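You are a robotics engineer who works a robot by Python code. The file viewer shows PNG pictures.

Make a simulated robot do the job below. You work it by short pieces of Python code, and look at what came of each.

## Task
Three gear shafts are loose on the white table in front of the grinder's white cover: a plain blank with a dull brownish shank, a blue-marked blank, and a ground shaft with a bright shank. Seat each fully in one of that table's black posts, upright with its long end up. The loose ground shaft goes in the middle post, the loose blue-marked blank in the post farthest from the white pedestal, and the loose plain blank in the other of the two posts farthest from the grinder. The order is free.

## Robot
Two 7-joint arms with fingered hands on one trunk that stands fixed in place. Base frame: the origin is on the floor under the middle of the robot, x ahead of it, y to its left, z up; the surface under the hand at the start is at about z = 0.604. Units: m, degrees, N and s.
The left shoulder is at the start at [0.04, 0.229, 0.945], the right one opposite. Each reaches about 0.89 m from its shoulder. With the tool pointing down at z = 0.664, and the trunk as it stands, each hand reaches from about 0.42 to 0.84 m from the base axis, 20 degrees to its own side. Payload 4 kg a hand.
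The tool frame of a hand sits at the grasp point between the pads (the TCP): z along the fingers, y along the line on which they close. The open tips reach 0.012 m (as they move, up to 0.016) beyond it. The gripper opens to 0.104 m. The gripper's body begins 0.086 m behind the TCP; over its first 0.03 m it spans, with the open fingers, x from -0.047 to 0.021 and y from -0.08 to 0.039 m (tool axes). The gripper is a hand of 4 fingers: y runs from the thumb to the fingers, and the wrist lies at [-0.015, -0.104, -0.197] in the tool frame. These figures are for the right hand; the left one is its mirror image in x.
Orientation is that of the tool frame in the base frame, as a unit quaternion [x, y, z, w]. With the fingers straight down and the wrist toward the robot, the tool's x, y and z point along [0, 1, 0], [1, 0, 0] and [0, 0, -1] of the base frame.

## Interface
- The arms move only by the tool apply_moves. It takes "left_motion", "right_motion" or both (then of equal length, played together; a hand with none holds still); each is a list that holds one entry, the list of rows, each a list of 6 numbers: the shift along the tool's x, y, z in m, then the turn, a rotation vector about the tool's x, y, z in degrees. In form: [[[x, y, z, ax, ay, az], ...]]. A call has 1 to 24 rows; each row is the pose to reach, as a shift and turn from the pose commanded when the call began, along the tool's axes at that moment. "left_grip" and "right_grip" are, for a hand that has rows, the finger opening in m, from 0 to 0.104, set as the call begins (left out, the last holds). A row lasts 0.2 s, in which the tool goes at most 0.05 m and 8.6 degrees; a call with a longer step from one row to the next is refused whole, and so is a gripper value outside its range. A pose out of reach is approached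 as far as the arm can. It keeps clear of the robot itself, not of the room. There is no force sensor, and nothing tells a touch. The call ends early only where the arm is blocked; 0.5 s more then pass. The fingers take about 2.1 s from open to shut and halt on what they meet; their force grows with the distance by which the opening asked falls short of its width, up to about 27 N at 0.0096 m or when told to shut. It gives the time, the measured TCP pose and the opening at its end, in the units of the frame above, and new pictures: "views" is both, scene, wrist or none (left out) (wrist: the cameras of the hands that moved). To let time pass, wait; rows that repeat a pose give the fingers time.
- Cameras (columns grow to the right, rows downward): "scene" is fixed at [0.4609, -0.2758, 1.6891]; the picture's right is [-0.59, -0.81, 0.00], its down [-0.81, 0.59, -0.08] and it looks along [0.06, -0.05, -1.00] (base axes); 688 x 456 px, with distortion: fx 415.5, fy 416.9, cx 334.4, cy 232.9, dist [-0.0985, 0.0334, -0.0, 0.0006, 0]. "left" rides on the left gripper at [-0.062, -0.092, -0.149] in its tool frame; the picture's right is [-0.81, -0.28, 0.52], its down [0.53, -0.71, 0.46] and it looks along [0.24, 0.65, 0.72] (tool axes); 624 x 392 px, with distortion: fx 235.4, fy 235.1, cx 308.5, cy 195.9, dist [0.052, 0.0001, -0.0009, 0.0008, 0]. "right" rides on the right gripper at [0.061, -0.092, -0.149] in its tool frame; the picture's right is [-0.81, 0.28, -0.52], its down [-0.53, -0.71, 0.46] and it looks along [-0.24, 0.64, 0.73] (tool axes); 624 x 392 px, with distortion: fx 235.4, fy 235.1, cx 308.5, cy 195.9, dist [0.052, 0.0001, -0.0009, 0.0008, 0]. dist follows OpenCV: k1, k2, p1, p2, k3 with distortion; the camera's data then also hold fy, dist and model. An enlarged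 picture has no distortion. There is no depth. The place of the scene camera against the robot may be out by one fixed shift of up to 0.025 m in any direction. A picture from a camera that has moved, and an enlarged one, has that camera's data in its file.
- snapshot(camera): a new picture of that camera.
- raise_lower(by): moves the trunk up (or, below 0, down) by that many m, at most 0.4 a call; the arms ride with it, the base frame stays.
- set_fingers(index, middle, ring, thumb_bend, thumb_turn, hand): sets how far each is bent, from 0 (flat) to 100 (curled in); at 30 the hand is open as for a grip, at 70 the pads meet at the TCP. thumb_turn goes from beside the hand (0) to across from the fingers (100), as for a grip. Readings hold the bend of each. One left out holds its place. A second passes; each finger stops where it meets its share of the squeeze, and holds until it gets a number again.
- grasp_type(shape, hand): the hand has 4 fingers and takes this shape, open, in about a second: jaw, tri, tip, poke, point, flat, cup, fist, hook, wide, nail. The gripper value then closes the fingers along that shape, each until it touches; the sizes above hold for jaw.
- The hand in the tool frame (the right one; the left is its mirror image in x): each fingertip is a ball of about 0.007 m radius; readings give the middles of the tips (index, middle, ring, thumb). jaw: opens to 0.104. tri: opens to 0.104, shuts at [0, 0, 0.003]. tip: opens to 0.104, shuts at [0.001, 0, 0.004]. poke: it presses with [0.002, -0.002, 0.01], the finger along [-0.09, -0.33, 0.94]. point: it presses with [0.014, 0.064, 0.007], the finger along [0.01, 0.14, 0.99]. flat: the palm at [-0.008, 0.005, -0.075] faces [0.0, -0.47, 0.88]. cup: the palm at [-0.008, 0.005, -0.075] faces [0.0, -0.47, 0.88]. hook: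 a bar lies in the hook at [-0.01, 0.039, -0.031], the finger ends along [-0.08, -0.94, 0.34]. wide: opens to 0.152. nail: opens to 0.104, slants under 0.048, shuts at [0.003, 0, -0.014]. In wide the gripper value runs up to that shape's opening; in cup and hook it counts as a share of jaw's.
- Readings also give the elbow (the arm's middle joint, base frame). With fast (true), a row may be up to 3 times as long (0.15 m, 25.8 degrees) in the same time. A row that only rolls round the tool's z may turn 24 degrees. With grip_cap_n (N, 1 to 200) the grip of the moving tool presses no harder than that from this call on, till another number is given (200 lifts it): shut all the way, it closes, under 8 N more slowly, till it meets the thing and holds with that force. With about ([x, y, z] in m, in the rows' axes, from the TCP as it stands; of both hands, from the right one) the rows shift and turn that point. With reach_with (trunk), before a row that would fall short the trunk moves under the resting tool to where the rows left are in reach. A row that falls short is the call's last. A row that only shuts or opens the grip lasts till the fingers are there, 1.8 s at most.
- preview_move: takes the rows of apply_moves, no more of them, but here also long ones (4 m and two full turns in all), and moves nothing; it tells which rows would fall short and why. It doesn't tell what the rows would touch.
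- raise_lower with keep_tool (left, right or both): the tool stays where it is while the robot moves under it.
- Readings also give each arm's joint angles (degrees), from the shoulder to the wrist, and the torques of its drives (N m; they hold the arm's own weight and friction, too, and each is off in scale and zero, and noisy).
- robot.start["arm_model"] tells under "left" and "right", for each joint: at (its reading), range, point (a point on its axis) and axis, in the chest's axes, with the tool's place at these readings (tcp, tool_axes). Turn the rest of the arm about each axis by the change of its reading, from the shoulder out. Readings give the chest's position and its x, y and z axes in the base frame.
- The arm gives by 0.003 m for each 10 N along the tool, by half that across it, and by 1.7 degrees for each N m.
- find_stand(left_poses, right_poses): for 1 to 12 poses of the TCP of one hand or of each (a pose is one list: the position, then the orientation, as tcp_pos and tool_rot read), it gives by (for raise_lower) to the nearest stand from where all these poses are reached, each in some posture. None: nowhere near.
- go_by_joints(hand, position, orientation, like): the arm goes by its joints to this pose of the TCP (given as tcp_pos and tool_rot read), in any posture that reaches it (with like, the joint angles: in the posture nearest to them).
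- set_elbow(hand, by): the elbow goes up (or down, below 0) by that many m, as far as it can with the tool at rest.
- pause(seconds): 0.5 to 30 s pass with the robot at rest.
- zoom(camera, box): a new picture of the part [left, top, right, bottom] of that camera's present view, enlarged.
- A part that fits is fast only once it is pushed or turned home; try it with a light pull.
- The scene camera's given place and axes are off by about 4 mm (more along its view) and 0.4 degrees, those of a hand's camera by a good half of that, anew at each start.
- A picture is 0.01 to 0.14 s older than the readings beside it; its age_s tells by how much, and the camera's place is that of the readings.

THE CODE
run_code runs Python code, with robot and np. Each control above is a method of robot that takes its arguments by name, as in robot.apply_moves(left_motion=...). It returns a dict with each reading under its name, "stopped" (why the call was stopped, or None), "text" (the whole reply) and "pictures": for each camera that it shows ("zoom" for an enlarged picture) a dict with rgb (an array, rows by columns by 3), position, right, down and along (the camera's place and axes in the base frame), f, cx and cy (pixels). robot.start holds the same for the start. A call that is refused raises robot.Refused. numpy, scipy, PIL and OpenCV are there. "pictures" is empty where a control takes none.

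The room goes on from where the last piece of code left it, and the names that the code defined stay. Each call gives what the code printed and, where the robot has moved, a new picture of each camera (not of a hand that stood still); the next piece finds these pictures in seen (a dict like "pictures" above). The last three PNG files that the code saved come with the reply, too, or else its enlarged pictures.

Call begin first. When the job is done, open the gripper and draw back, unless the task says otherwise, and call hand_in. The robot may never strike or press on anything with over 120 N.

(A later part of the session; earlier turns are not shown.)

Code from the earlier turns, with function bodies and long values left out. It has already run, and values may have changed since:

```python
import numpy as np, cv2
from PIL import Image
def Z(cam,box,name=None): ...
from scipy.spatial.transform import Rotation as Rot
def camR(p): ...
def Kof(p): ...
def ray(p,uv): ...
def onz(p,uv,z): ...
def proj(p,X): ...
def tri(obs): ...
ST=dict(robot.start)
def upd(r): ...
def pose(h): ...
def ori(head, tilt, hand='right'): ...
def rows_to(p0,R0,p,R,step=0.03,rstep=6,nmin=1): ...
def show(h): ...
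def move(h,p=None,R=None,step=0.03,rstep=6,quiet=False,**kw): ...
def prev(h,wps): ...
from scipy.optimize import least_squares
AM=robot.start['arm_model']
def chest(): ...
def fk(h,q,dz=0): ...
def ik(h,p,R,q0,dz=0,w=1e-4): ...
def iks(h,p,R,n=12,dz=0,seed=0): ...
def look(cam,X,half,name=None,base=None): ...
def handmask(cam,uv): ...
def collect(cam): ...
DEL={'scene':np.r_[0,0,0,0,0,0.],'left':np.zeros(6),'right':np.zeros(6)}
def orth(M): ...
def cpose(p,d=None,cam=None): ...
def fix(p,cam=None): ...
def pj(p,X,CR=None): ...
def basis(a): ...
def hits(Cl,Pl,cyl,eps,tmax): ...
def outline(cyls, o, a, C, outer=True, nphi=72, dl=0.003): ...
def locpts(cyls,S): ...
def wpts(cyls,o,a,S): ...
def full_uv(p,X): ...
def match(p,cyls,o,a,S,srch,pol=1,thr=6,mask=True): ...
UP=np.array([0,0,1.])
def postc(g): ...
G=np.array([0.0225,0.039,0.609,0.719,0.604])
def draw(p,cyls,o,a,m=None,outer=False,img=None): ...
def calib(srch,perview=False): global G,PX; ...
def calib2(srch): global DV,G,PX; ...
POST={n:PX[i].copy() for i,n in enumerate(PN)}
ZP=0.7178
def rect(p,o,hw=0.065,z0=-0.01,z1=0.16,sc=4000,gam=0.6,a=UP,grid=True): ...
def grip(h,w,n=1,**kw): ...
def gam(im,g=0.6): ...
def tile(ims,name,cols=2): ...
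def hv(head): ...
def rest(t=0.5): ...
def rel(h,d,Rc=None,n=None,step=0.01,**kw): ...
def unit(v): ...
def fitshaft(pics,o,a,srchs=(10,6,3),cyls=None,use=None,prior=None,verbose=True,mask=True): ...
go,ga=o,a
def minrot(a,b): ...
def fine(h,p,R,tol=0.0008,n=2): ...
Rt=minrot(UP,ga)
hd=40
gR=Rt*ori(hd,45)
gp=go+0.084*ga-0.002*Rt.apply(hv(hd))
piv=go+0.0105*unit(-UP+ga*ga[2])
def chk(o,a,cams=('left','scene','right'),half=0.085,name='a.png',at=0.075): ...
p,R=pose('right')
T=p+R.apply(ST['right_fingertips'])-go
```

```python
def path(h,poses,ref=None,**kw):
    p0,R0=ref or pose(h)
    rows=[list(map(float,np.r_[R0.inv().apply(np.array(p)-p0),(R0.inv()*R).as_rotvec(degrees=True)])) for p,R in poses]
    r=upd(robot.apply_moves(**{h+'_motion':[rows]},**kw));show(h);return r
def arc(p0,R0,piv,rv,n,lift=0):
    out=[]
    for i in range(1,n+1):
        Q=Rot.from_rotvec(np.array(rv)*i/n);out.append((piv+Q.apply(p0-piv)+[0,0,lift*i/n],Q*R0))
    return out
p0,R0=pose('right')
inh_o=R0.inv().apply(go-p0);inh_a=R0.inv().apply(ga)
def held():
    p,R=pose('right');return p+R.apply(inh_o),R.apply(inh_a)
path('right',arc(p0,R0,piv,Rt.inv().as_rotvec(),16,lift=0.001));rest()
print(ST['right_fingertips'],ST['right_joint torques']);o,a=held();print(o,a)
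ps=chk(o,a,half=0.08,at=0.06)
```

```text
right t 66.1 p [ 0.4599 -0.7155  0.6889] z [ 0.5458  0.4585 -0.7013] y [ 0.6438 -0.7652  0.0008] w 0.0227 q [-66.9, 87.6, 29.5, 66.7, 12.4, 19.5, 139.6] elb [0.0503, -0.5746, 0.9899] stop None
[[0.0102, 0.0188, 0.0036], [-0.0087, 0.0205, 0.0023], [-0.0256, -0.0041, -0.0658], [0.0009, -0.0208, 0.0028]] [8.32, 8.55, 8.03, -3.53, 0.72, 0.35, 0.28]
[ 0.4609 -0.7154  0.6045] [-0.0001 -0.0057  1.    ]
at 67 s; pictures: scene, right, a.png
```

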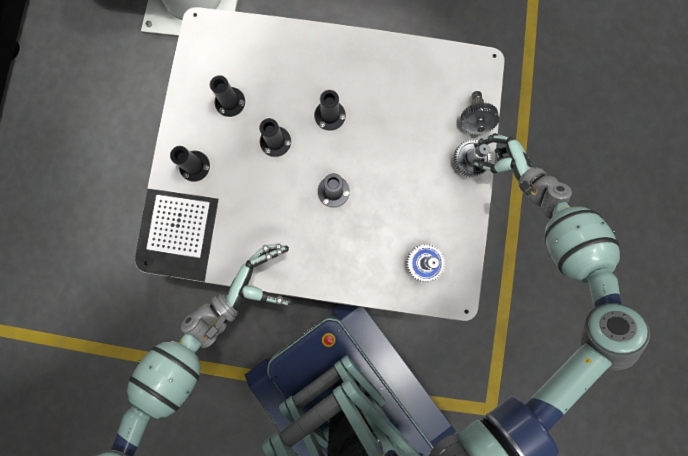

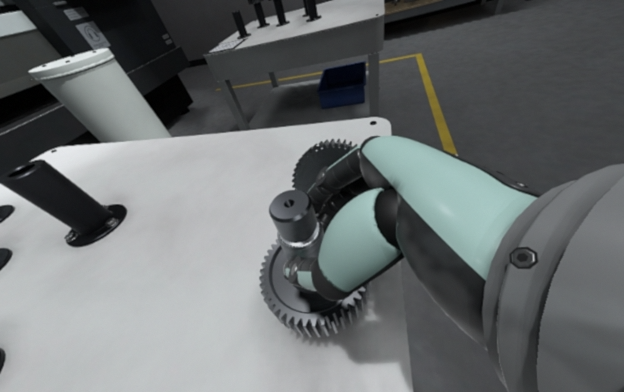

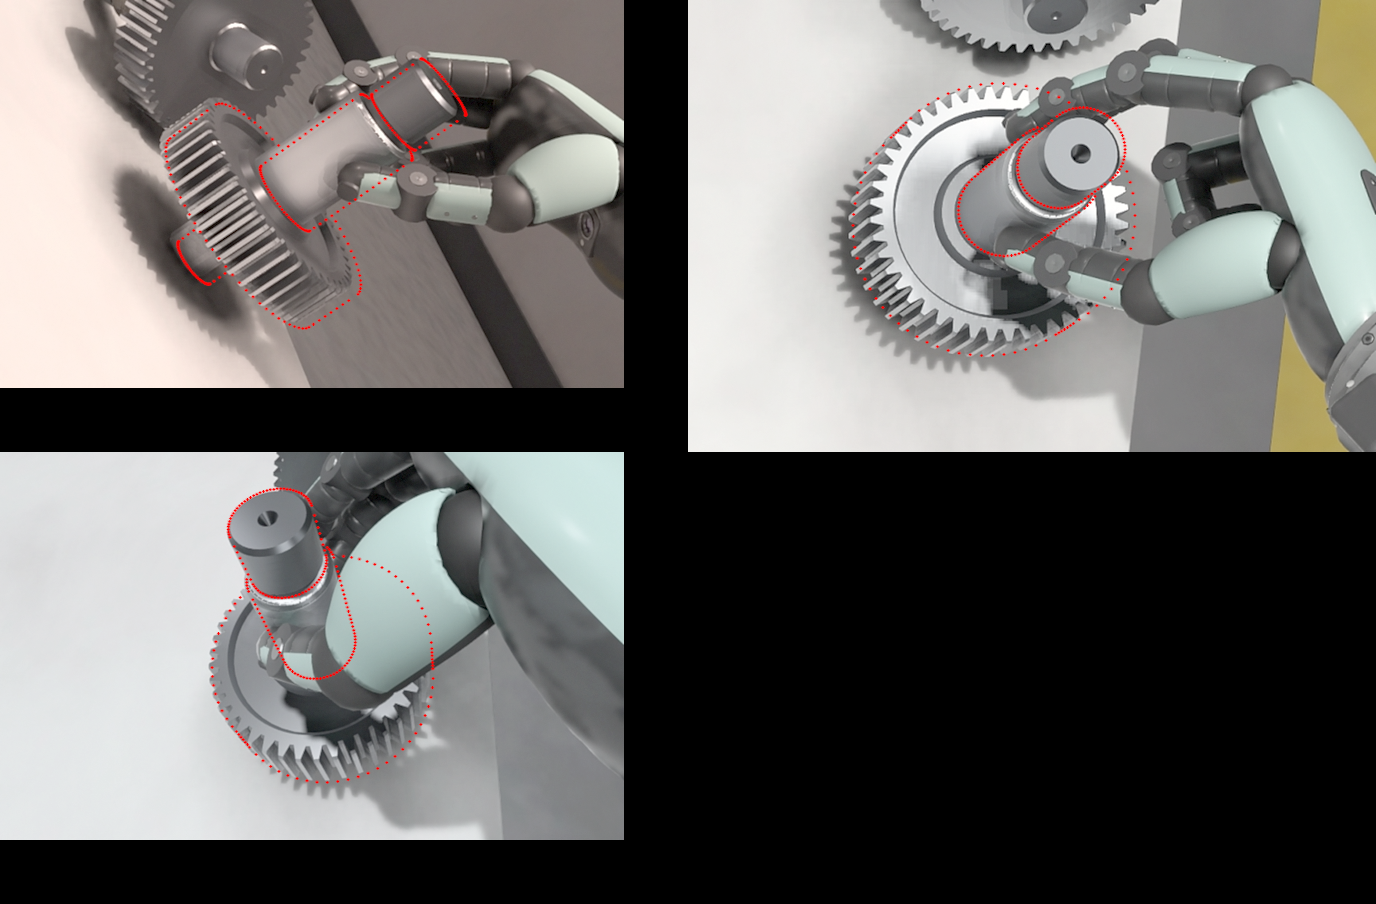

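```python
ra=ps[2]
rel('right',[0,0,0.014],step=0.003);rest();print(ST['right_fingertips'],ST['right_joint torques'])
o,a=held();print(o,a);rb=look('right',o+0.06*a,0.08)
rest(4);print(ST['right_fingertips'],ST['right_joint torques']);show('right')
o,a=held();ps=chk(o,a,half=0.08,at=0.06)
def inhand(p,verbose=True):
    P,R=p['tcp'];o,a,_=fitshaft([p],P+R.apply(inh_o),R.apply(inh_a),srchs=(8,5,3),verbose=False)
    oo,aa=R.inv().apply(o-P),R.inv().apply(a);print('inhand',oo,aa,'world',o,a);return oo,aa
for p in(ra,rb,ps[2]): inhand(p)
```

```text
right t 68.3 p [ 0.4593 -0.7165  0.7009] z [ 0.5443  0.4577 -0.7031] y [ 0.6435 -0.7654 -0.0001] w 0.0233 q [-58.1, 83.4, 28.8, 68.4, -11.7, 19.2, 158.0] elb [0.0351, -0.5732, 0.981] stop None
[[0.0081, 0.019, 0.0038], [-0.0099, 0.0225, 0.0038], [-0.0256, -0.0041, -0.0658], [-0.0054, -0.0209, 0.0017]] [13.39, 15.67, 14.84, -2.58, 1.86, -0.19, 0.66]
[ 0.4607 -0.7159  0.6169] [-0.0003 -0.0106  0.9999]
[[0.0081, 0.019, 0.0038], [-0.0102, 0.0204, 0.0045], [-0.0256, -0.0041, -0.0658], [-0.0007, -0.0208, 0.0021]] [13.36, 14.85, 15.43, -2.35, 1.85, -0.18, 0.74]
right t 72.8 p [ 0.4597 -0.7163  0.7013] z [ 0.5454  0.4591 -0.7012] y [ 0.6425 -0.7663 -0.0019] w 0.0233 q [-58.1, 83.5, 28.8, 68.4, -11.6, 19.2, 157.9] elb [0.0351, -0.5732, 0.981] stop None
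inhand [-0.0582  0.0014  0.0622] [ 0.696  -0.0057 -0.718 ] world [ 0.4635 -0.7146  0.6037] [-0.0205 -0.0076  0.9998]
inhand [-0.0586  0.0039  0.065 ] [ 0.6702 -0.0513 -0.7404] world [ 0.4661 -0.7159  0.6139] [-0.0761  0.0006  0.9971]
inhand [-0.0592  0.0083  0.0642] [ 0.6805 -0.0816 -0.7282] world [ 0.4682 -0.7198  0.614 ] [-0.0834  0.034   0.9959]
at 73 s; pictures: scene, right, a.png
```

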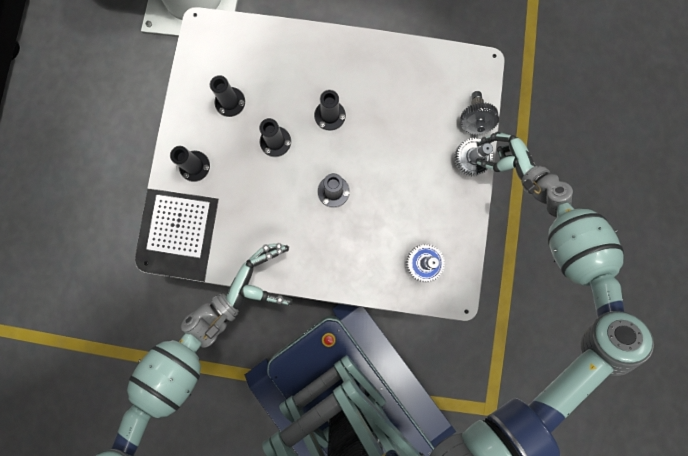

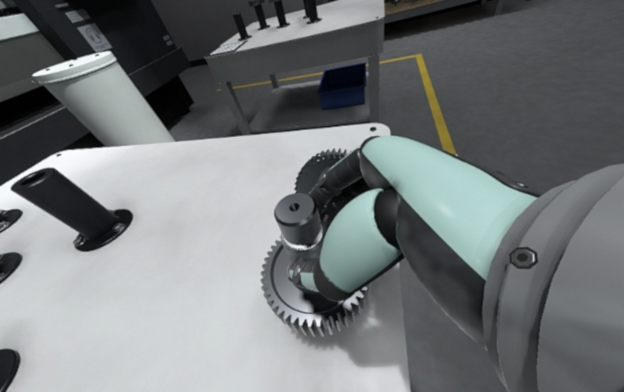

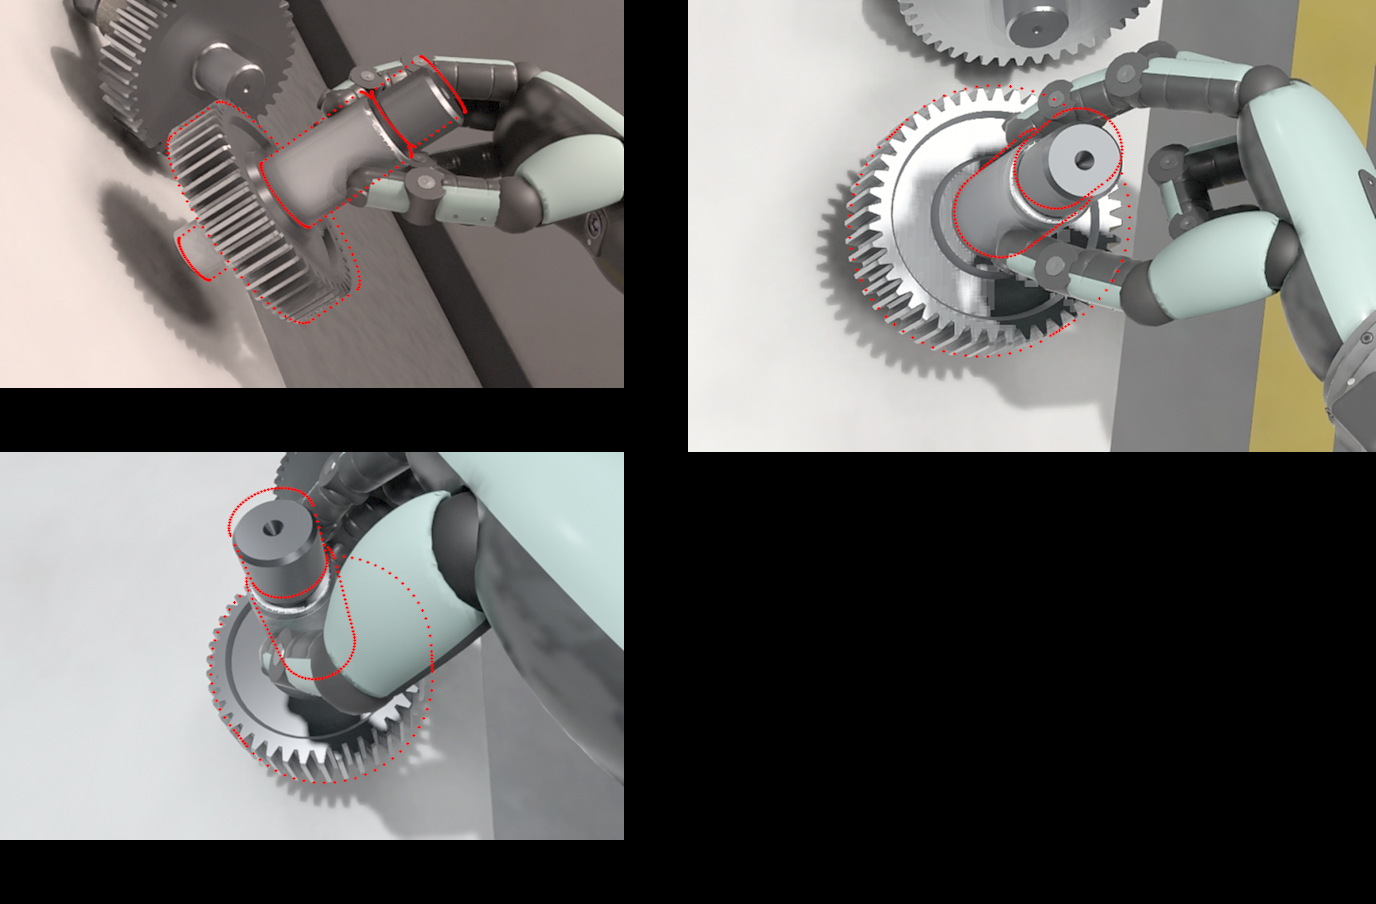

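```python
def shift(pa,pb,X,r=35):
    ua=pj(pa,X[None])[0];ub=pj(pb,X[None])[0]
    A=cv2.cvtColor(pa['rgb'],cv2.COLOR_RGB2GRAY).astype(np.float32);B=cv2.cvtColor(pb['rgb'],cv2.COLOR_RGB2GRAY).astype(np.float32)
    T=cv2.getRectSubPix(A,(2*r,2*r),tuple(map(float,ua)));S=cv2.getRectSubPix(B,(2*r+40,2*r+40),tuple(map(float,ub)))
    c=cv2.matchTemplate(S,T,cv2.TM_CCOEFF_NORMED);c=cv2.resize(c,None,fx=5,fy=5,interpolation=cv2.INTER_CUBIC);_,v,_,l=cv2.minMaxLoc(c)
    return ((np.array(l)+0.5)/5-0.5-20).round(1),round(v,2)
top=o+0.126*a
print(shift(rb,ps[2],top))
rest(4);rc=look('right',o+0.06*a,0.08);print(shift(ps[2],rc,top),ST['right_fingertips'])
tile([gam(p['rgb']) for p in(ra,rb,ps[2],rc)],'a.png')
Mp=np.r_[POST['M'],0.85]
prev('right',[([0.46,-0.66,0.80],ori(35,45)),([0.5,-0.6,0.86],ori(30,45)),([0.68,-0.45,0.86],ori(25,45)),(Mp,ori(20,45)),(Mp-[0,0,0.075],ori(20,45))])
```

```text
(array([-1.4, -3.6]), 0.95)
(array([ 0.2, -0.2]), 1.0) [[0.0081, 0.019, 0.0038], [-0.0102, 0.0204, 0.0045], [-0.0256, -0.0041, -0.0658], [-0.0007, -0.0208, 0.0021]]
right hand would fall short: row 1, 2, 3, 4, 5 (row 1: joint 1, 7 at its end (1 is at the shoulder); short by 0.096 m and 4.0 degrees; another posture of the arm reaches the last pose; with reach_with the robot looks for a place from which the rows are in reach)
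right fingertips at the last pose, as now bent (base frame): [[0.83, -0.345, 0.778], [0.819, -0.351, 0.765], [0.754, -0.348, 0.804], [0.809, -0.311, 0.772]]
at 77 s; pictures: scene, a.png
```

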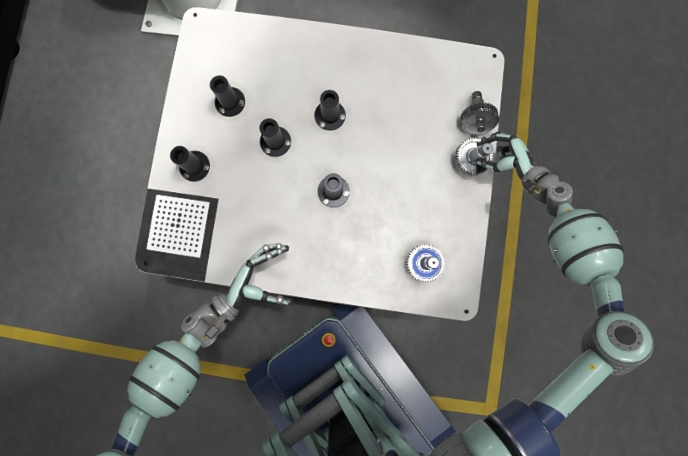

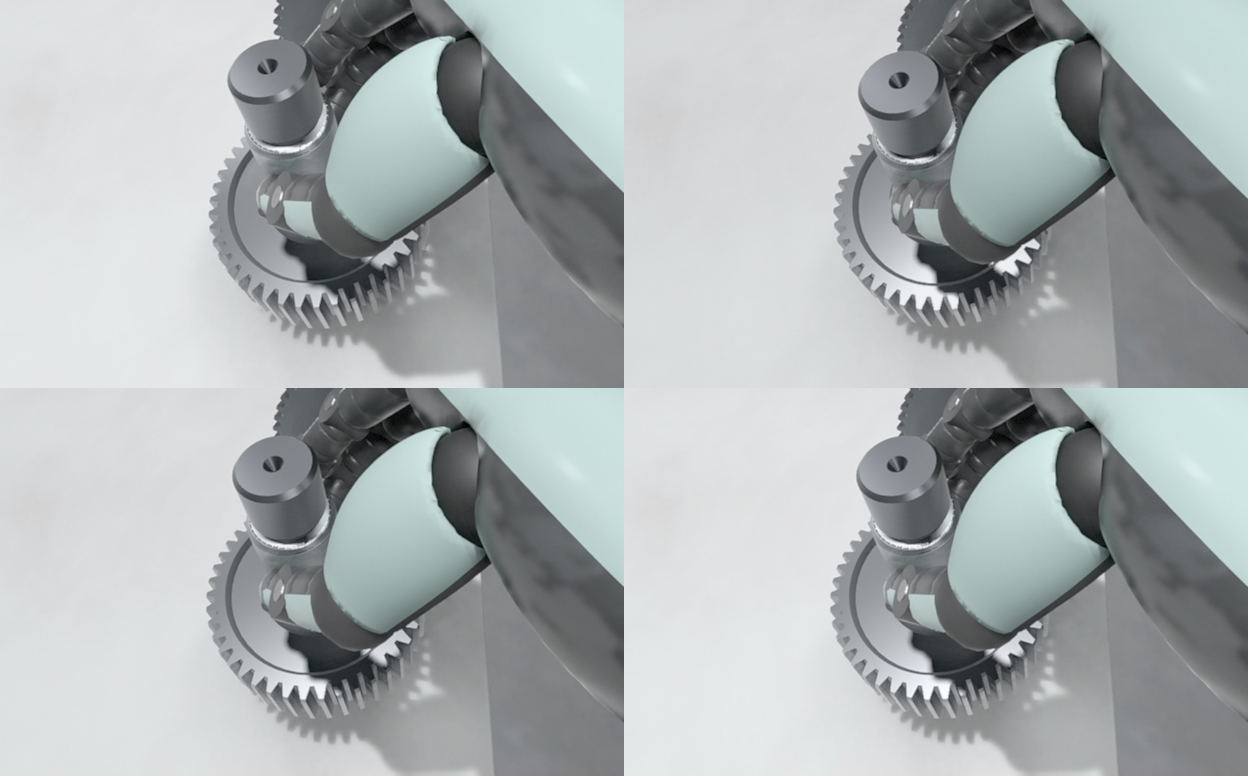

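```python
def jac(h,q):
    p,R,pts,axs=fk(h,q);return np.vstack([np.cross(axs,p-pts).T,axs.T*0.3])
def selfmotion(h,q,sg,n=40,ds=6):
    p,R,_,_=fk(h,q);q=np.array(q,float);prevn=None;out=[];lo,hi=np.array(AM[h]['range']).T
    for i in range(n):
        nv=np.linalg.svd(jac(h,q))[2][-1]
        if prevn is None: nv=nv*sg*np.sign((fk(h,q+nv*0.1)[2][3]-fk(h,q)[2][3])[2])
        elif nv@prevn<0: nv=-nv
        prevn=nv;q=q+ds*nv
        for k in range(3):
            a,b,_,_=fk(h,q);q=q+np.degrees(np.linalg.pinv(jac(h,q))@np.r_[p-a,(R*b.inv()).as_rotvec()*0.3])
        out.append((q.copy(),fk(h,q)[2][3]))
        if (q<lo).any() or (q>hi).any(): break
    return out
for sg in(-1,1):
    print(sg)
    for q,e in selfmotion('right',ST['right_joint angles'],sg)[1::3]: print(q.round(0),e.round(3))
```

```text
-1
[-52.  82.  25.  68. -19.  20. 163.] [ 0.031 -0.574  0.973]
[-44.  79.  23.  68. -32.  21. 172.] [ 0.025 -0.571  0.958]
1
[-65.  85.  34.  68.  -5.  19. 153.] [ 0.039 -0.575  0.987]
at 77 s; pictures: none, as the robot has not moved
```

```python
import io,contextlib
def prev(h,wps):
    p0,R0=pose(h)
    rows=[list(map(float,np.r_[R0.inv().apply(np.array(p)-p0),(R0.inv()*R).as_rotvec(degrees=True)])) for p,R in wps]
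    r=robot.preview_move(**{h+'_motion':[rows]}); print(r['text'].split('\n')[0]); return r
for hd1 in (25,15,5,-5):
    print(hd1)
    w=[([0.455,-0.70,0.715],ori(hd1,45))];r=prev('right',w)
    w+=[([0.455,-0.68,0.80],ori(hd1,45))];prev('right',w)
    w+=[([0.55,-0.58,0.86],ori(15,45)),([0.68,-0.45,0.86],ori(20,45)),(Mp,ori(20,45)),(Mp-[0,0,0.075],ori(20,45))];prev('right',w)
print(r.keys())
```

```text
25
right hand would fall short: row 1 (row 1: joint 1, 7 at its end (1 is at the shoulder); short by 0.016 m and 10.0 degrees; another posture of the arm reaches the last pose; with reach_with the robot looks for a place from which the rows are in reach)
right hand would fall short: row 1, 2 (row 1: joint 1, 7 at its end (1 is at the shoulder); short by 0.016 m and 10.0 degrees; another posture of the arm reaches the last pose; with reach_with the robot looks for a place from which the rows are in reach)
right hand would fall short: row 1, 2, 3, 4, 5, 6 (row 1: joint 1, 7 at its end (1 is at the shoulder); short by 0.016 m and 10.0 degrees; another posture of the arm reaches the last pose; with reach_with the robot looks for a place from which the rows are in reach)
15
right hand would fall short: row 1 (row 1: joint 1, 7 at its end (1 is at the shoulder); short by 0.019 m and 20.0 degrees; another posture of the arm reaches the last pose; with reach_with the robot looks for a place from which the rows are in reach)
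right hand would fall short: row 1, 2 (row 1: joint 1, 7 at its end (1 is at the shoulder); short by 0.019 m and 20.0 degrees; another posture of the arm reaches the last pose; with reach_with the robot looks for a place from which the rows are in reach)
right hand would fall short: row 1, 2, 3, 4, 5, 6 (row 1: joint 1, 7 at its end (1 is at the shoulder); short by 0.019 m and 20.0 degrees; another posture of the arm reaches the last pose; with reach_with the robot looks for a place from which the rows are in reach)
5
right hand would fall short: row 1 (row 1: joint 1, 7 at its end (1 is at the shoulder); short by 0.021 m and 29.0 degrees; another posture of the arm reaches the last pose; with reach_with the robot looks for a place from which the rows are in reach)
right hand would fall short: row 1, 2 (row 1: joint 1, 7 at its end (1 is at the shoulder); short by 0.021 m and 29.0 degrees; another posture of the arm reaches the last pose; with reach_with the robot looks for a place from which the rows are in reach)
right hand would fall short: row 1, 2, 3, 4, 5, 6 (row 1: joint 1, 7 at its end (1 is at the shoulder); short by 0.021 m and 29.0 degrees; another posture of the arm reaches the last pose; with reach_with the robot looks for a place from which the rows are in reach)
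-5
right hand would fall short: row 1 (row 1: joint 1, 7 at its end (1 is at the shoulder); short by 0.021 m and 39.0 degrees; another posture of the arm reaches the last pose; with reach_with the robot looks for a place from which the rows are in reach)
right hand would fall short: row 1, 2 (row 1: joint 1, 7 at its end (1 is at the shoulder); short by 0.021 m and 39.0 degrees; another posture of the arm reaches the last pose; with reach_with the robot looks for a place from which the rows are in reach)
right hand would fall short: row 1, 2, 3, 4, 5, 6 (row 1: joint 1, 7 at its end (1 is at the shoulder); short by 0.021 m and 39.0 degrees; another posture of the arm reaches the last pose; with reach_with the robot looks for a place from which the rows are in reach)
dict_keys(['stopped', 'text', 'right hand would fall short', 'right fingertips at the last pose, as now bent (base frame)', 'pictures'])
at 77 s; pictures: scene
```

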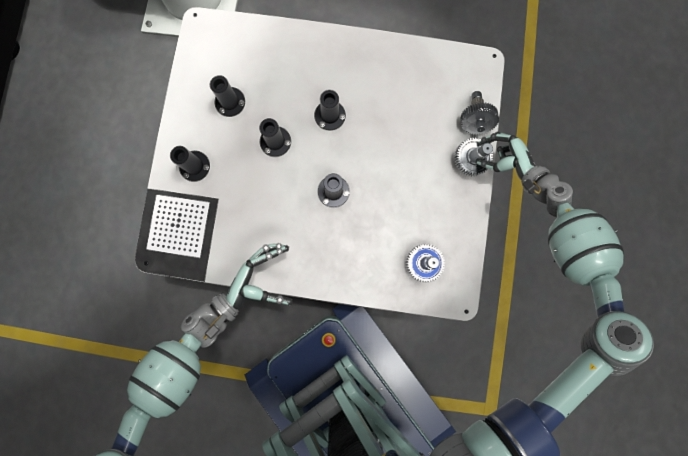

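```python
def ok(h,wps):
    p0,R0=pose(h)
    rows=[list(map(float,np.r_[R0.inv().apply(np.array(p)-p0),(R0.inv()*R).as_rotvec(degrees=True)])) for p,R in wps]
    t=robot.preview_move(**{h+'_motion':[rows]})['text'].split('\n')[0];return 'OK' if t.startswith('every') else t[28:130]
for th in (50,55,60,65):
  for hd1 in (15,0):
    w=[([0.457,-0.712,0.705],ori(40,th)),([0.455,-0.70,0.705],ori(hd1,th)),([0.455,-0.68,0.72],ori(hd1,45)),([0.455,-0.66,0.82],ori(hd1,45)),([0.55,-0.58,0.86],ori(15,45)),([0.68,-0.45,0.86],ori(20,45)),(Mp,ori(20,45)),(Mp-[0,0,0.075],ori(20,45))]
    print(th,hd1,ok('right',w))
```

```text
50 15  row 2, 3, 4, 5, 6, 7, 8 (row 2: joint 1, 7 at its end (1 is at the shoulder); short by 0.007 m and 14
50 0  row 2, 7, 8 (row 2: joint 1, 7 at its end (1 is at the shoulder); short by 0.009 m and 28.0 degrees; 
55 15  row 7, 8 (row 7: joint 1, 2 at its end (1 is at the shoulder); short by 0.051 m and 0.0 degrees; anot
55 0  row 7, 8 (row 7: joint 1, 2 at its end (1 is at the shoulder); short by 0.05 m and 0.0 degrees; anoth
60 15  row 7, 8 (row 7: joint 1, 2 at its end (1 is at the shoulder); short by 0.051 m and 0.0 degrees; anot
60 0 OK
65 15  row 7, 8 (row 7: joint 1, 2 at its end (1 is at the shoulder); short by 0.05 m and 0.0 degrees; anoth
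65 0  row 7, 8 (row 7: joint 1, 2 at its end (1 is at the shoulder); short by 0.051 m and 0.0 degrees; anot
at 77 s; pictures: scene
```

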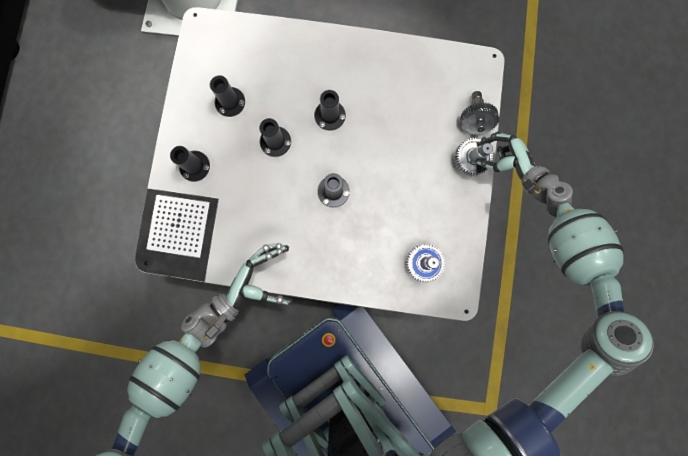

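```python
r=upd(robot.raise_lower(by=0.07,keep_tool='both'));show('right');show('left');print(ST['chest position'],ST['right_fingertips'])
for hd1 in (20,10,0):
    w=[([0.455,-0.70,0.705],ori(hd1,45)),([0.455,-0.66,0.82],ori(hd1,45)),([0.55,-0.58,0.86],ori(15,45)),([0.68,-0.45,0.86],ori(20,45)),(Mp,ori(20,45)),(Mp-[0,0,0.075],ori(20,45))]
    print(hd1,ok('right',w))
```

```text
right t 79.9 p [ 0.4604 -0.7159  0.7024] z [ 0.5443  0.4617 -0.7004] y [ 0.6449 -0.7643 -0.0027] w 0.0233 q [-61.3, 93.9, 11.5, 64.3, 42.1, 24.0, 119.0] elb [0.0806, -0.5695, 1.0378] stop None
left t 79.9 p [ 0.5001 -0.1633  0.7594] z [-0.5224 -0.8356 -0.1699] y [ 0.8483 -0.5295 -0.0041] w 0.1039 q [74.1, 15.7, -112.3, 75.3, 36.1, 28.1, 121.4] elb [0.3635, 0.2935, 0.9454] stop None
[0.0155, -0.0018, 1.0481] [[0.0081, 0.019, 0.0038], [-0.0092, 0.0218, 0.0042], [-0.0256, -0.0041, -0.0658], [-0.005, -0.02, 0.0012]]
20  row 5, 6 (row 5: joint 1, 2 at its end (1 is at the shoulder); short by 0.072 m and 0.0 degrees; anot
10  row 5, 6 (row 5: joint 1, 2 at its end (1 is at the shoulder); short by 0.073 m and 0.0 degrees; anot
0  row 5, 6 (row 5: joint 1, 2 at its end (1 is at the shoulder); short by 0.072 m and 0.0 degrees; anot
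at 80 s; pictures: scene
```

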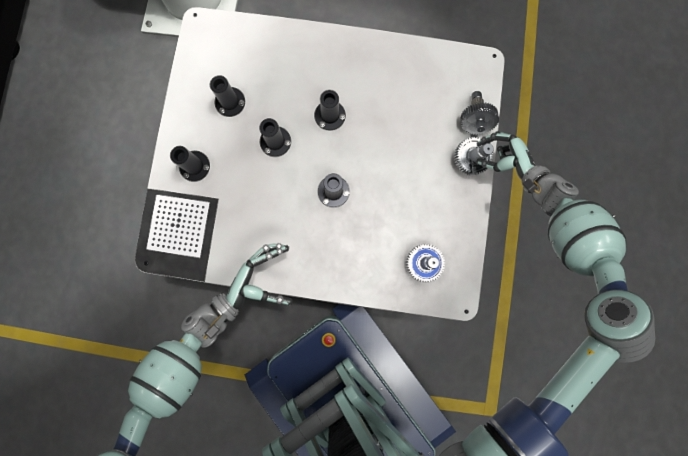

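```python
print(ok('right',[([0.455,-0.685,0.712],ori(12,45))]))
move('right',[0.455,-0.685,0.712],ori(12,45),step=0.005,rstep=1.6);rest();print(ST['right_fingertips'])
for sg in(-1,):
    for q,e in selfmotion('right',ST['right_joint angles'],sg)[1::3]: print(q.round(0),e.round(3))
o,a=held();ps=chk(o,a,half=0.08,at=0.06);inhand(ps[2])
```

```text
OK
right t 84.4 p [ 0.4545 -0.6836  0.7136] z [ 0.6899  0.1397 -0.7103] y [ 0.2056 -0.9786  0.0073] w 0.0233 q [-54.9, 74.6, 29.8, 94.8, 13.2, -29.0, 139.6] elb [-0.0082, -0.5655, 0.9839] stop None
[[0.0081, 0.019, 0.0038], [-0.0092, 0.0218, 0.0042], [-0.0256, -0.0041, -0.0658], [-0.0061, -0.0203, 0.0024]]
[-49.  71.  28.  95.  17. -30. 131.] [-0.013 -0.561  0.966]
[-40.  65.  27.  95.  22. -33. 118.] [-0.023 -0.549  0.932]
[-33.  58.  28.  95.  26. -36. 104.] [-0.027 -0.53   0.894]
[-25.  50.  31.  95.  29. -41.  91.] [-0.022 -0.506  0.853]
[-18.  43.  35.  95.  30. -46.  78.] [-0.008 -0.477  0.814]
[-10.  35.  40.  95.  29. -51.  65.] [ 0.016 -0.443  0.781]
[ -3.  28.  46.  95.  27. -56.  53.] [ 0.051 -0.409  0.756]
[  6.  21.  52.  95.  24. -61.  42.] [ 0.093 -0.376  0.742]
[ 15.  15.  60.  95.  20. -65.  31.] [ 0.139 -0.347  0.741]
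[ 24.  11.  68.  95.  16. -68.  19.] [ 0.187 -0.323  0.752]
[ 33.   8.  76.  95.  11. -71.   8.] [ 0.234 -0.307  0.774]
[ 43.   6.  85.  95.   5. -72.  -3.] [ 0.276 -0.298  0.805]
[ 53.   6.  93.  95.  -0. -72. -14.] [ 0.312 -0.297  0.844]
inhand [-0.0601  0.003   0.0533] [ 0.7226 -0.037  -0.6903] world [ 0.4491 -0.688   0.6333] [0.0178 0.0489 0.9986]
at 85 s; pictures: scene, right, a.png
```

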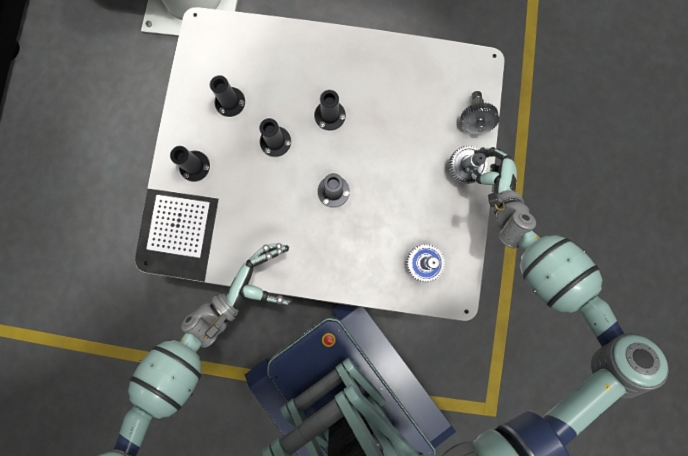

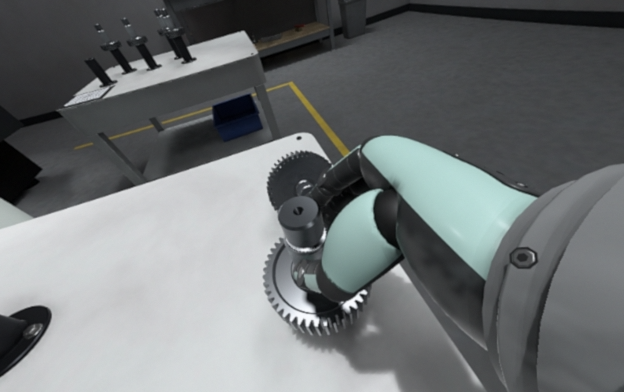

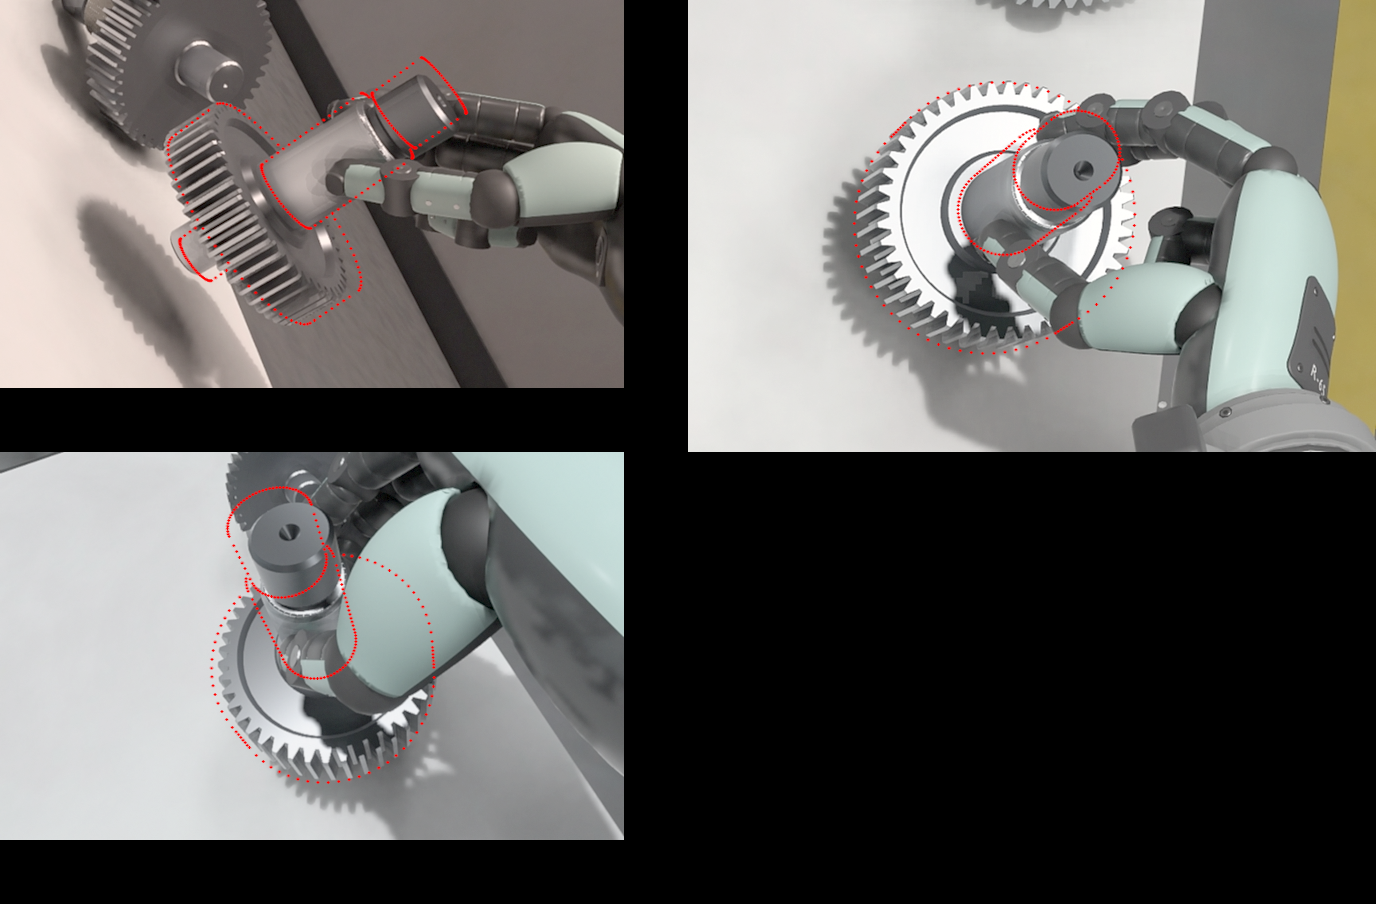

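```python
ims=[];pp=None
for i in range(6):
    rest(0.7);o,a=held();z=look('right',o+0.07*a,0.06)
    print(ST['right_fingertips'],ST['right_bend'],shift(pp,z,o+0.126*a) if pp else '');pp=z;ims.append(gam(z['rgb']))
tile([ims[0],ims[-1]],'a.png')
```

```text
[[0.0081, 0.019, 0.0038], [-0.0092, 0.0218, 0.0042], [-0.0256, -0.0041, -0.0658], [-0.0061, -0.0203, 0.0024]] [61.0, 59.0, 100.0, 59.0, 100.0] 
[[0.0081, 0.019, 0.0038], [-0.0092, 0.0218, 0.0042], [-0.0256, -0.0041, -0.0658], [-0.0061, -0.0203, 0.0024]] [61.0, 59.0, 100.0, 59.0, 100.0] (array([-0.4,  0.4]), 1.0)
[[0.0081, 0.019, 0.0038], [-0.0092, 0.0218, 0.0042], [-0.0256, -0.0041, -0.0658], [-0.0061, -0.0203, 0.0024]] [61.0, 59.0, 100.0, 59.0, 100.0] (array([0., 0.]), 1.0)
[[0.0081, 0.019, 0.0038], [-0.0092, 0.0218, 0.0042], [-0.0256, -0.0041, -0.0658], [-0.0061, -0.0203, 0.0024]] [61.0, 59.0, 100.0, 59.0, 100.0] (array([0., 0.]), 1.0)
[[0.0081, 0.019, 0.0038], [-0.0092, 0.0218, 0.0042], [-0.0256, -0.0041, -0.0658], [-0.0061, -0.0203, 0.0024]] [61.0, 59.0, 100.0, 59.0, 100.0] (array([0., 0.]), 1.0)
[[0.0081, 0.019, 0.0038], [-0.0092, 0.0218, 0.0042], [-0.0256, -0.0041, -0.0658], [-0.0061, -0.0203, 0.0024]] [61.0, 59.0, 100.0, 59.0, 100.0] (array([0., 0.]), 1.0)
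at 89 s; pictures: scene, a.png
```

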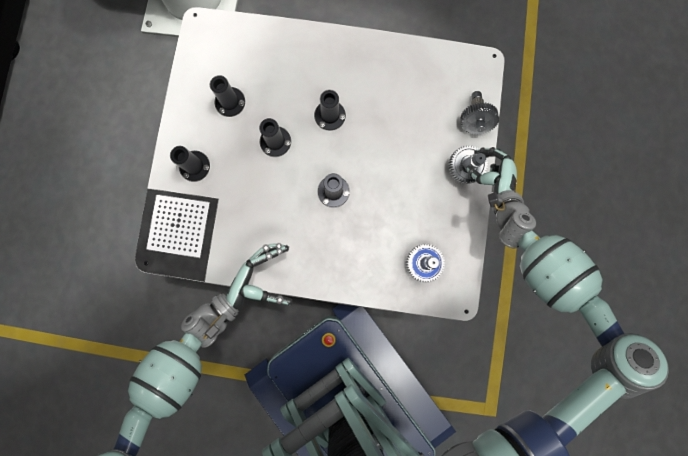

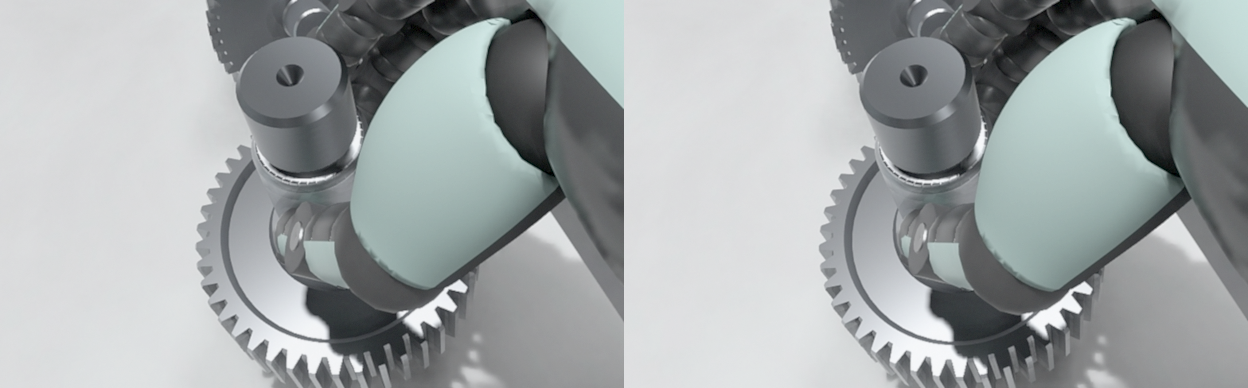

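```python
r=upd(robot.set_elbow(hand='right',by=-0.15));show('right');print(ST['right_fingertips'],ST['chest position'])
W1=[([0.46,-0.66,0.80],ori(12,45)),([0.52,-0.60,0.85],ori(15,45)),([0.68,-0.45,0.86],ori(20,45)),(Mp,ori(20,45)),(Mp-[0,0,0.075],ori(20,45))]
print(ok('right',W1))
o,a=held();z=look('right',o+0.07*a,0.06);print(shift(pp,z,o+0.126*a))
```

```text
right t 90.9 p [ 0.4548 -0.6834  0.7134] z [ 0.6889  0.1392 -0.7113] y [ 0.201  -0.9796  0.003 ] w 0.0233 q [-23.7, 49.2, 31.2, 94.8, 29.0, -41.7, 88.6] elb [-0.022, -0.4979, 0.8464] stop None
[[0.0081, 0.019, 0.0038], [-0.0092, 0.0218, 0.0042], [-0.0256, -0.0041, -0.0658], [-0.0061, -0.0203, 0.0024]] [0.0157, -0.0021, 1.0521]
OK
(array([-3.2,  1.4]), 0.86)
at 91 s; pictures: scene, 317_zoom.png
```

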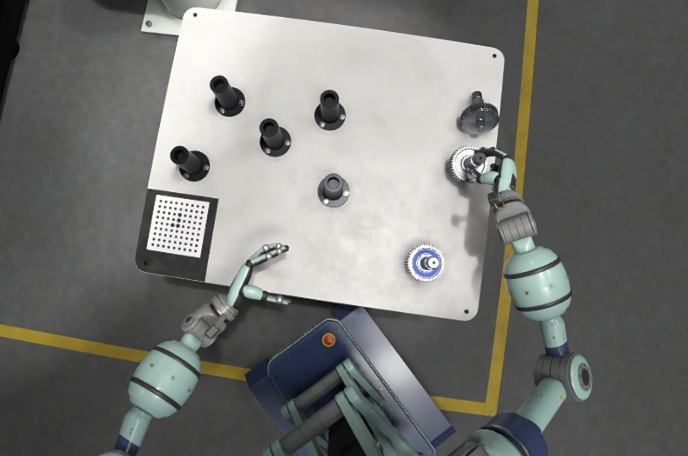

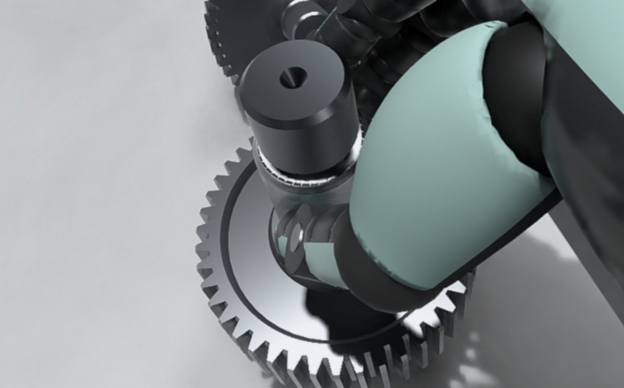

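```python
def glide(h,p,R=None,v=0.012,w=2.5,**kw):
    p0,R0=pose(h);p=np.array(p,float);R=R or R0;rv=(R0.inv()*R).as_rotvec()
    n=int(np.clip(np.ceil(1.5*max(np.linalg.norm(p-p0)/v,np.degrees(np.linalg.norm(rv))/w)),2,24))
    s=np.arange(1,n+1)/n;s=s*s*(3-2*s)
    r=path(h,[(p0+(p-p0)*t,R0*Rot.from_rotvec(rv*t)) for t in s],**kw)
    if r['stopped'] or np.linalg.norm(pose(h)[0]-p)>0.008: print('!!',[l for l in r['text'].split('\n') if not l.startswith(('left_','right_','chest'))]);raise RuntimeError('short')
    return r
LO=([0.63,-0.14,0.735],ori(-80,85,'left'))
print(ok('left',[LO]))
move('left',*LO)
glide('right',[0.53,-0.60,0.78],ori(15,45));print(ST['right_fingertips'])
glide('right',[0.65,-0.51,0.84],ori(20,45));print(ST['right_fingertips'])
o,a=held();z=look('right',o+0.07*a,0.06)
```

```text
OK
left t 93.4 p [ 0.6295 -0.1419  0.7352] z [ 0.169  -0.9815 -0.0901] y [0.9855 0.1695 0.0017] w 0.1039 q [32.3, 6.1, -49.1, 71.5, 33.6, -3.5, 80.2] elb [0.2408, 0.2424, 0.7691] stop None
right t 97.7 p [ 0.5298 -0.6018  0.7792] z [ 0.6801  0.1786 -0.7111] y [ 0.2563 -0.9666  0.0024] w 0.0233 q [-8.8, 52.2, 20.2, 104.0, 24.3, -57.6, 95.0] elb [0.0349, -0.5072, 0.8485] stop None
[[0.0081, 0.019, 0.0038], [-0.0092, 0.0218, 0.0042], [-0.0256, -0.0041, -0.0658], [-0.0061, -0.0203, 0.0024]]
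right t 102.2 p [ 0.6497 -0.5085  0.8399] z [ 0.6628  0.243  -0.7082] y [ 0.3434 -0.9392 -0.0009] w 0.0233 q [25.2, 48.0, -4.5, 97.0, 20.2, -68.9, 93.6] elb [0.1671, -0.4796, 0.8532] stop None
[[0.0081, 0.019, 0.0038], [-0.0092, 0.0218, 0.0042], [-0.0256, -0.0041, -0.0658], [-0.0061, -0.0203, 0.0024]]
at 102 s; pictures: scene, right, left, 324_zoom.png
```

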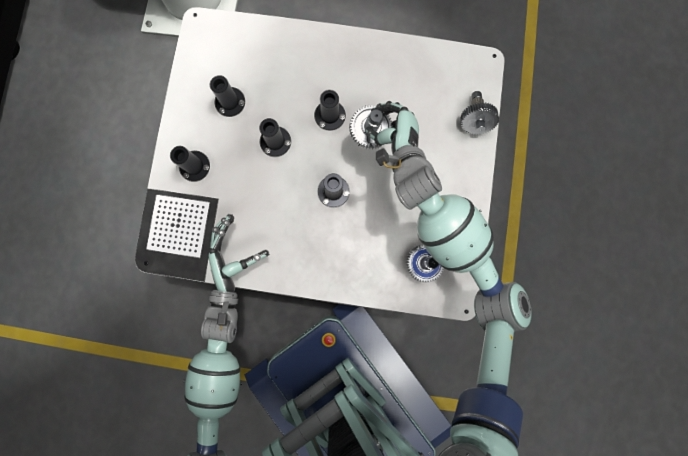

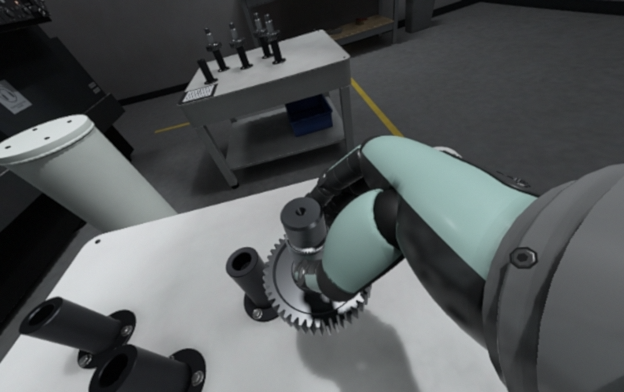

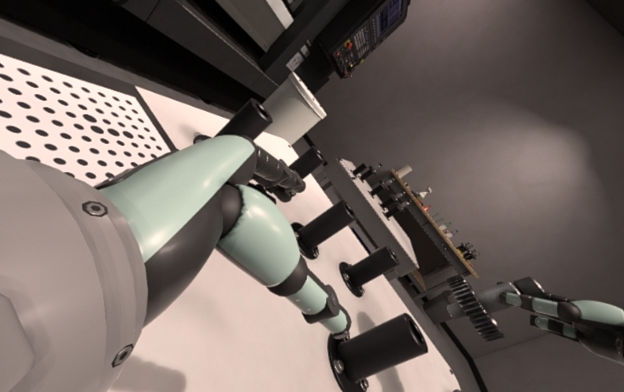

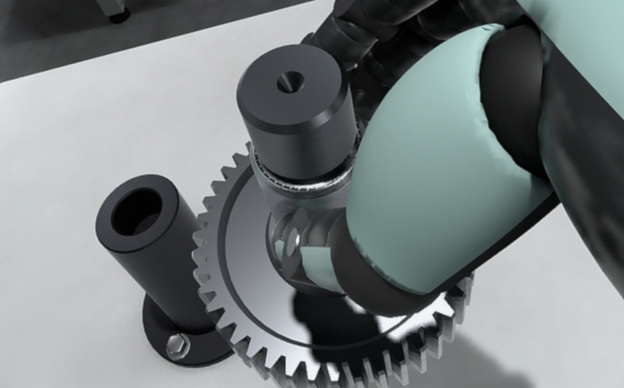

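```python
def cpose(p,d=None,cam=None):
    if d is None: d=DEL[cam or p['cam']]+p.get('dv',0)
    R=p.get('_R')
    if R is None: R=p['_R']=orth(camR(p))
    return p['position']+R@d[:3],R@Rot.from_rotvec(d[3:6]).as_matrix()
def refpose(cam,names,b=None,zmax=None,dbg=False):
    b=b or robot.snapshot(camera=cam)['pictures'][cam];H,W=b['rgb'].shape[:2];ps=[]
    for n in names:
        X=np.r_[POST[n],0.665];uv=proj(b,X)[0]
        if (X-b['position'])@b['along']<0.08 or not(15<uv[0]<W-15 and 15<uv[1]<H-15) or handmask(cam,uv): continue
        z=look(cam,X,0.085,base=b);z['what']=n;ps.append(z)
    dv=np.zeros(6)
    for srch in(14,6,3):
        obs=[]
        for p in ps:
            p['dv']=dv;o=np.r_[POST[p['what']],0];S=outline(postc(G),o,UP,cpose(p)[0],nphi=48,dl=0.004)
            S,m,n=match(p,postc(G),o,UP,S,srch,1,8);obs.append((p,wpts(postc(G),o,UP,S),m,n))
        def f(x):
            r=[]
            for p,X,m,n in obs:
                CR=cpose(p,DEL[cam]+x);r.append(((pj(p,X,CR)-m)*n).sum(1)/p['f']*((X-CR[0])@CR[1][:,2])*1000)
            r=np.concatenate(r);c=max(0.15,srch/20);r=np.sign(r)*c*np.sqrt(np.log1p((r/c)**2))/0.3
            return np.r_[r,x/np.r_[[0.001]*3,[0.002]*3]]
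        s=least_squares(f,dv,x_scale=1e-3,max_nfev=20);dv=s.x
    print(cam,'ref',[(p['what'],len(m)) for p,_,m,_ in obs],(dv*1000).round(1),'med',(np.median(abs(s.fun))*0.3).round(2))
    for p in ps: p['dv']=dv
    return dv,b,ps
hd=20
tp=np.r_[POST['M'],ZP+0.025+0.087]
glide('right',tp,ori(hd,45));rest();print(ST['right_fingertips'])
def views(X,names=('M','P','Bl','A','B'),half=0.085):
    out={}
    for c in('left','right'):
        dv,b,_=refpose(c,names);z=look(c,X,half if c=='left' else 0.06,base=b);z['dv']=dv;out[c]=z
    out['scene']=look('scene',X+[0.005,-0.012,0],0.07);return out
o,a=held();V=views(o+0.05*a)
tile([gam(V[c]['rgb'],0.5) for c in V],'a.png')
Image.fromarray(rect(V['left'],np.r_[POST['M'],ZP],z0=-0.03,z1=0.17,gam=0.45)).save('b.png')
```

```text
right t 108.0 p [ 0.8149 -0.3303  0.8321] z [ 0.6692  0.2425 -0.7024] y [ 0.3398 -0.9405 -0.001 ] w 0.0232 q [53.9, 19.6, -23.8, 65.0, -2.3, -66.0, 99.6] elb [0.3209, -0.3321, 0.883] stop None
[[0.0083, 0.0184, 0.0044], [-0.0092, 0.0218, 0.0042], [-0.0256, -0.0041, -0.0658], [-0.0073, -0.0208, 0.0017]]
left ref [('M', 70), ('P', 83), ('Bl', 76)] [-1.   1.4 -0.2  0.6  1.9 -1.3] med 0.08
right ref [('A', 84)] [-1.  -0.1  0.4  0.6 -1.2  0.4] med 0.03
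at 109 s; pictures: scene, right, a.png, b.png
```

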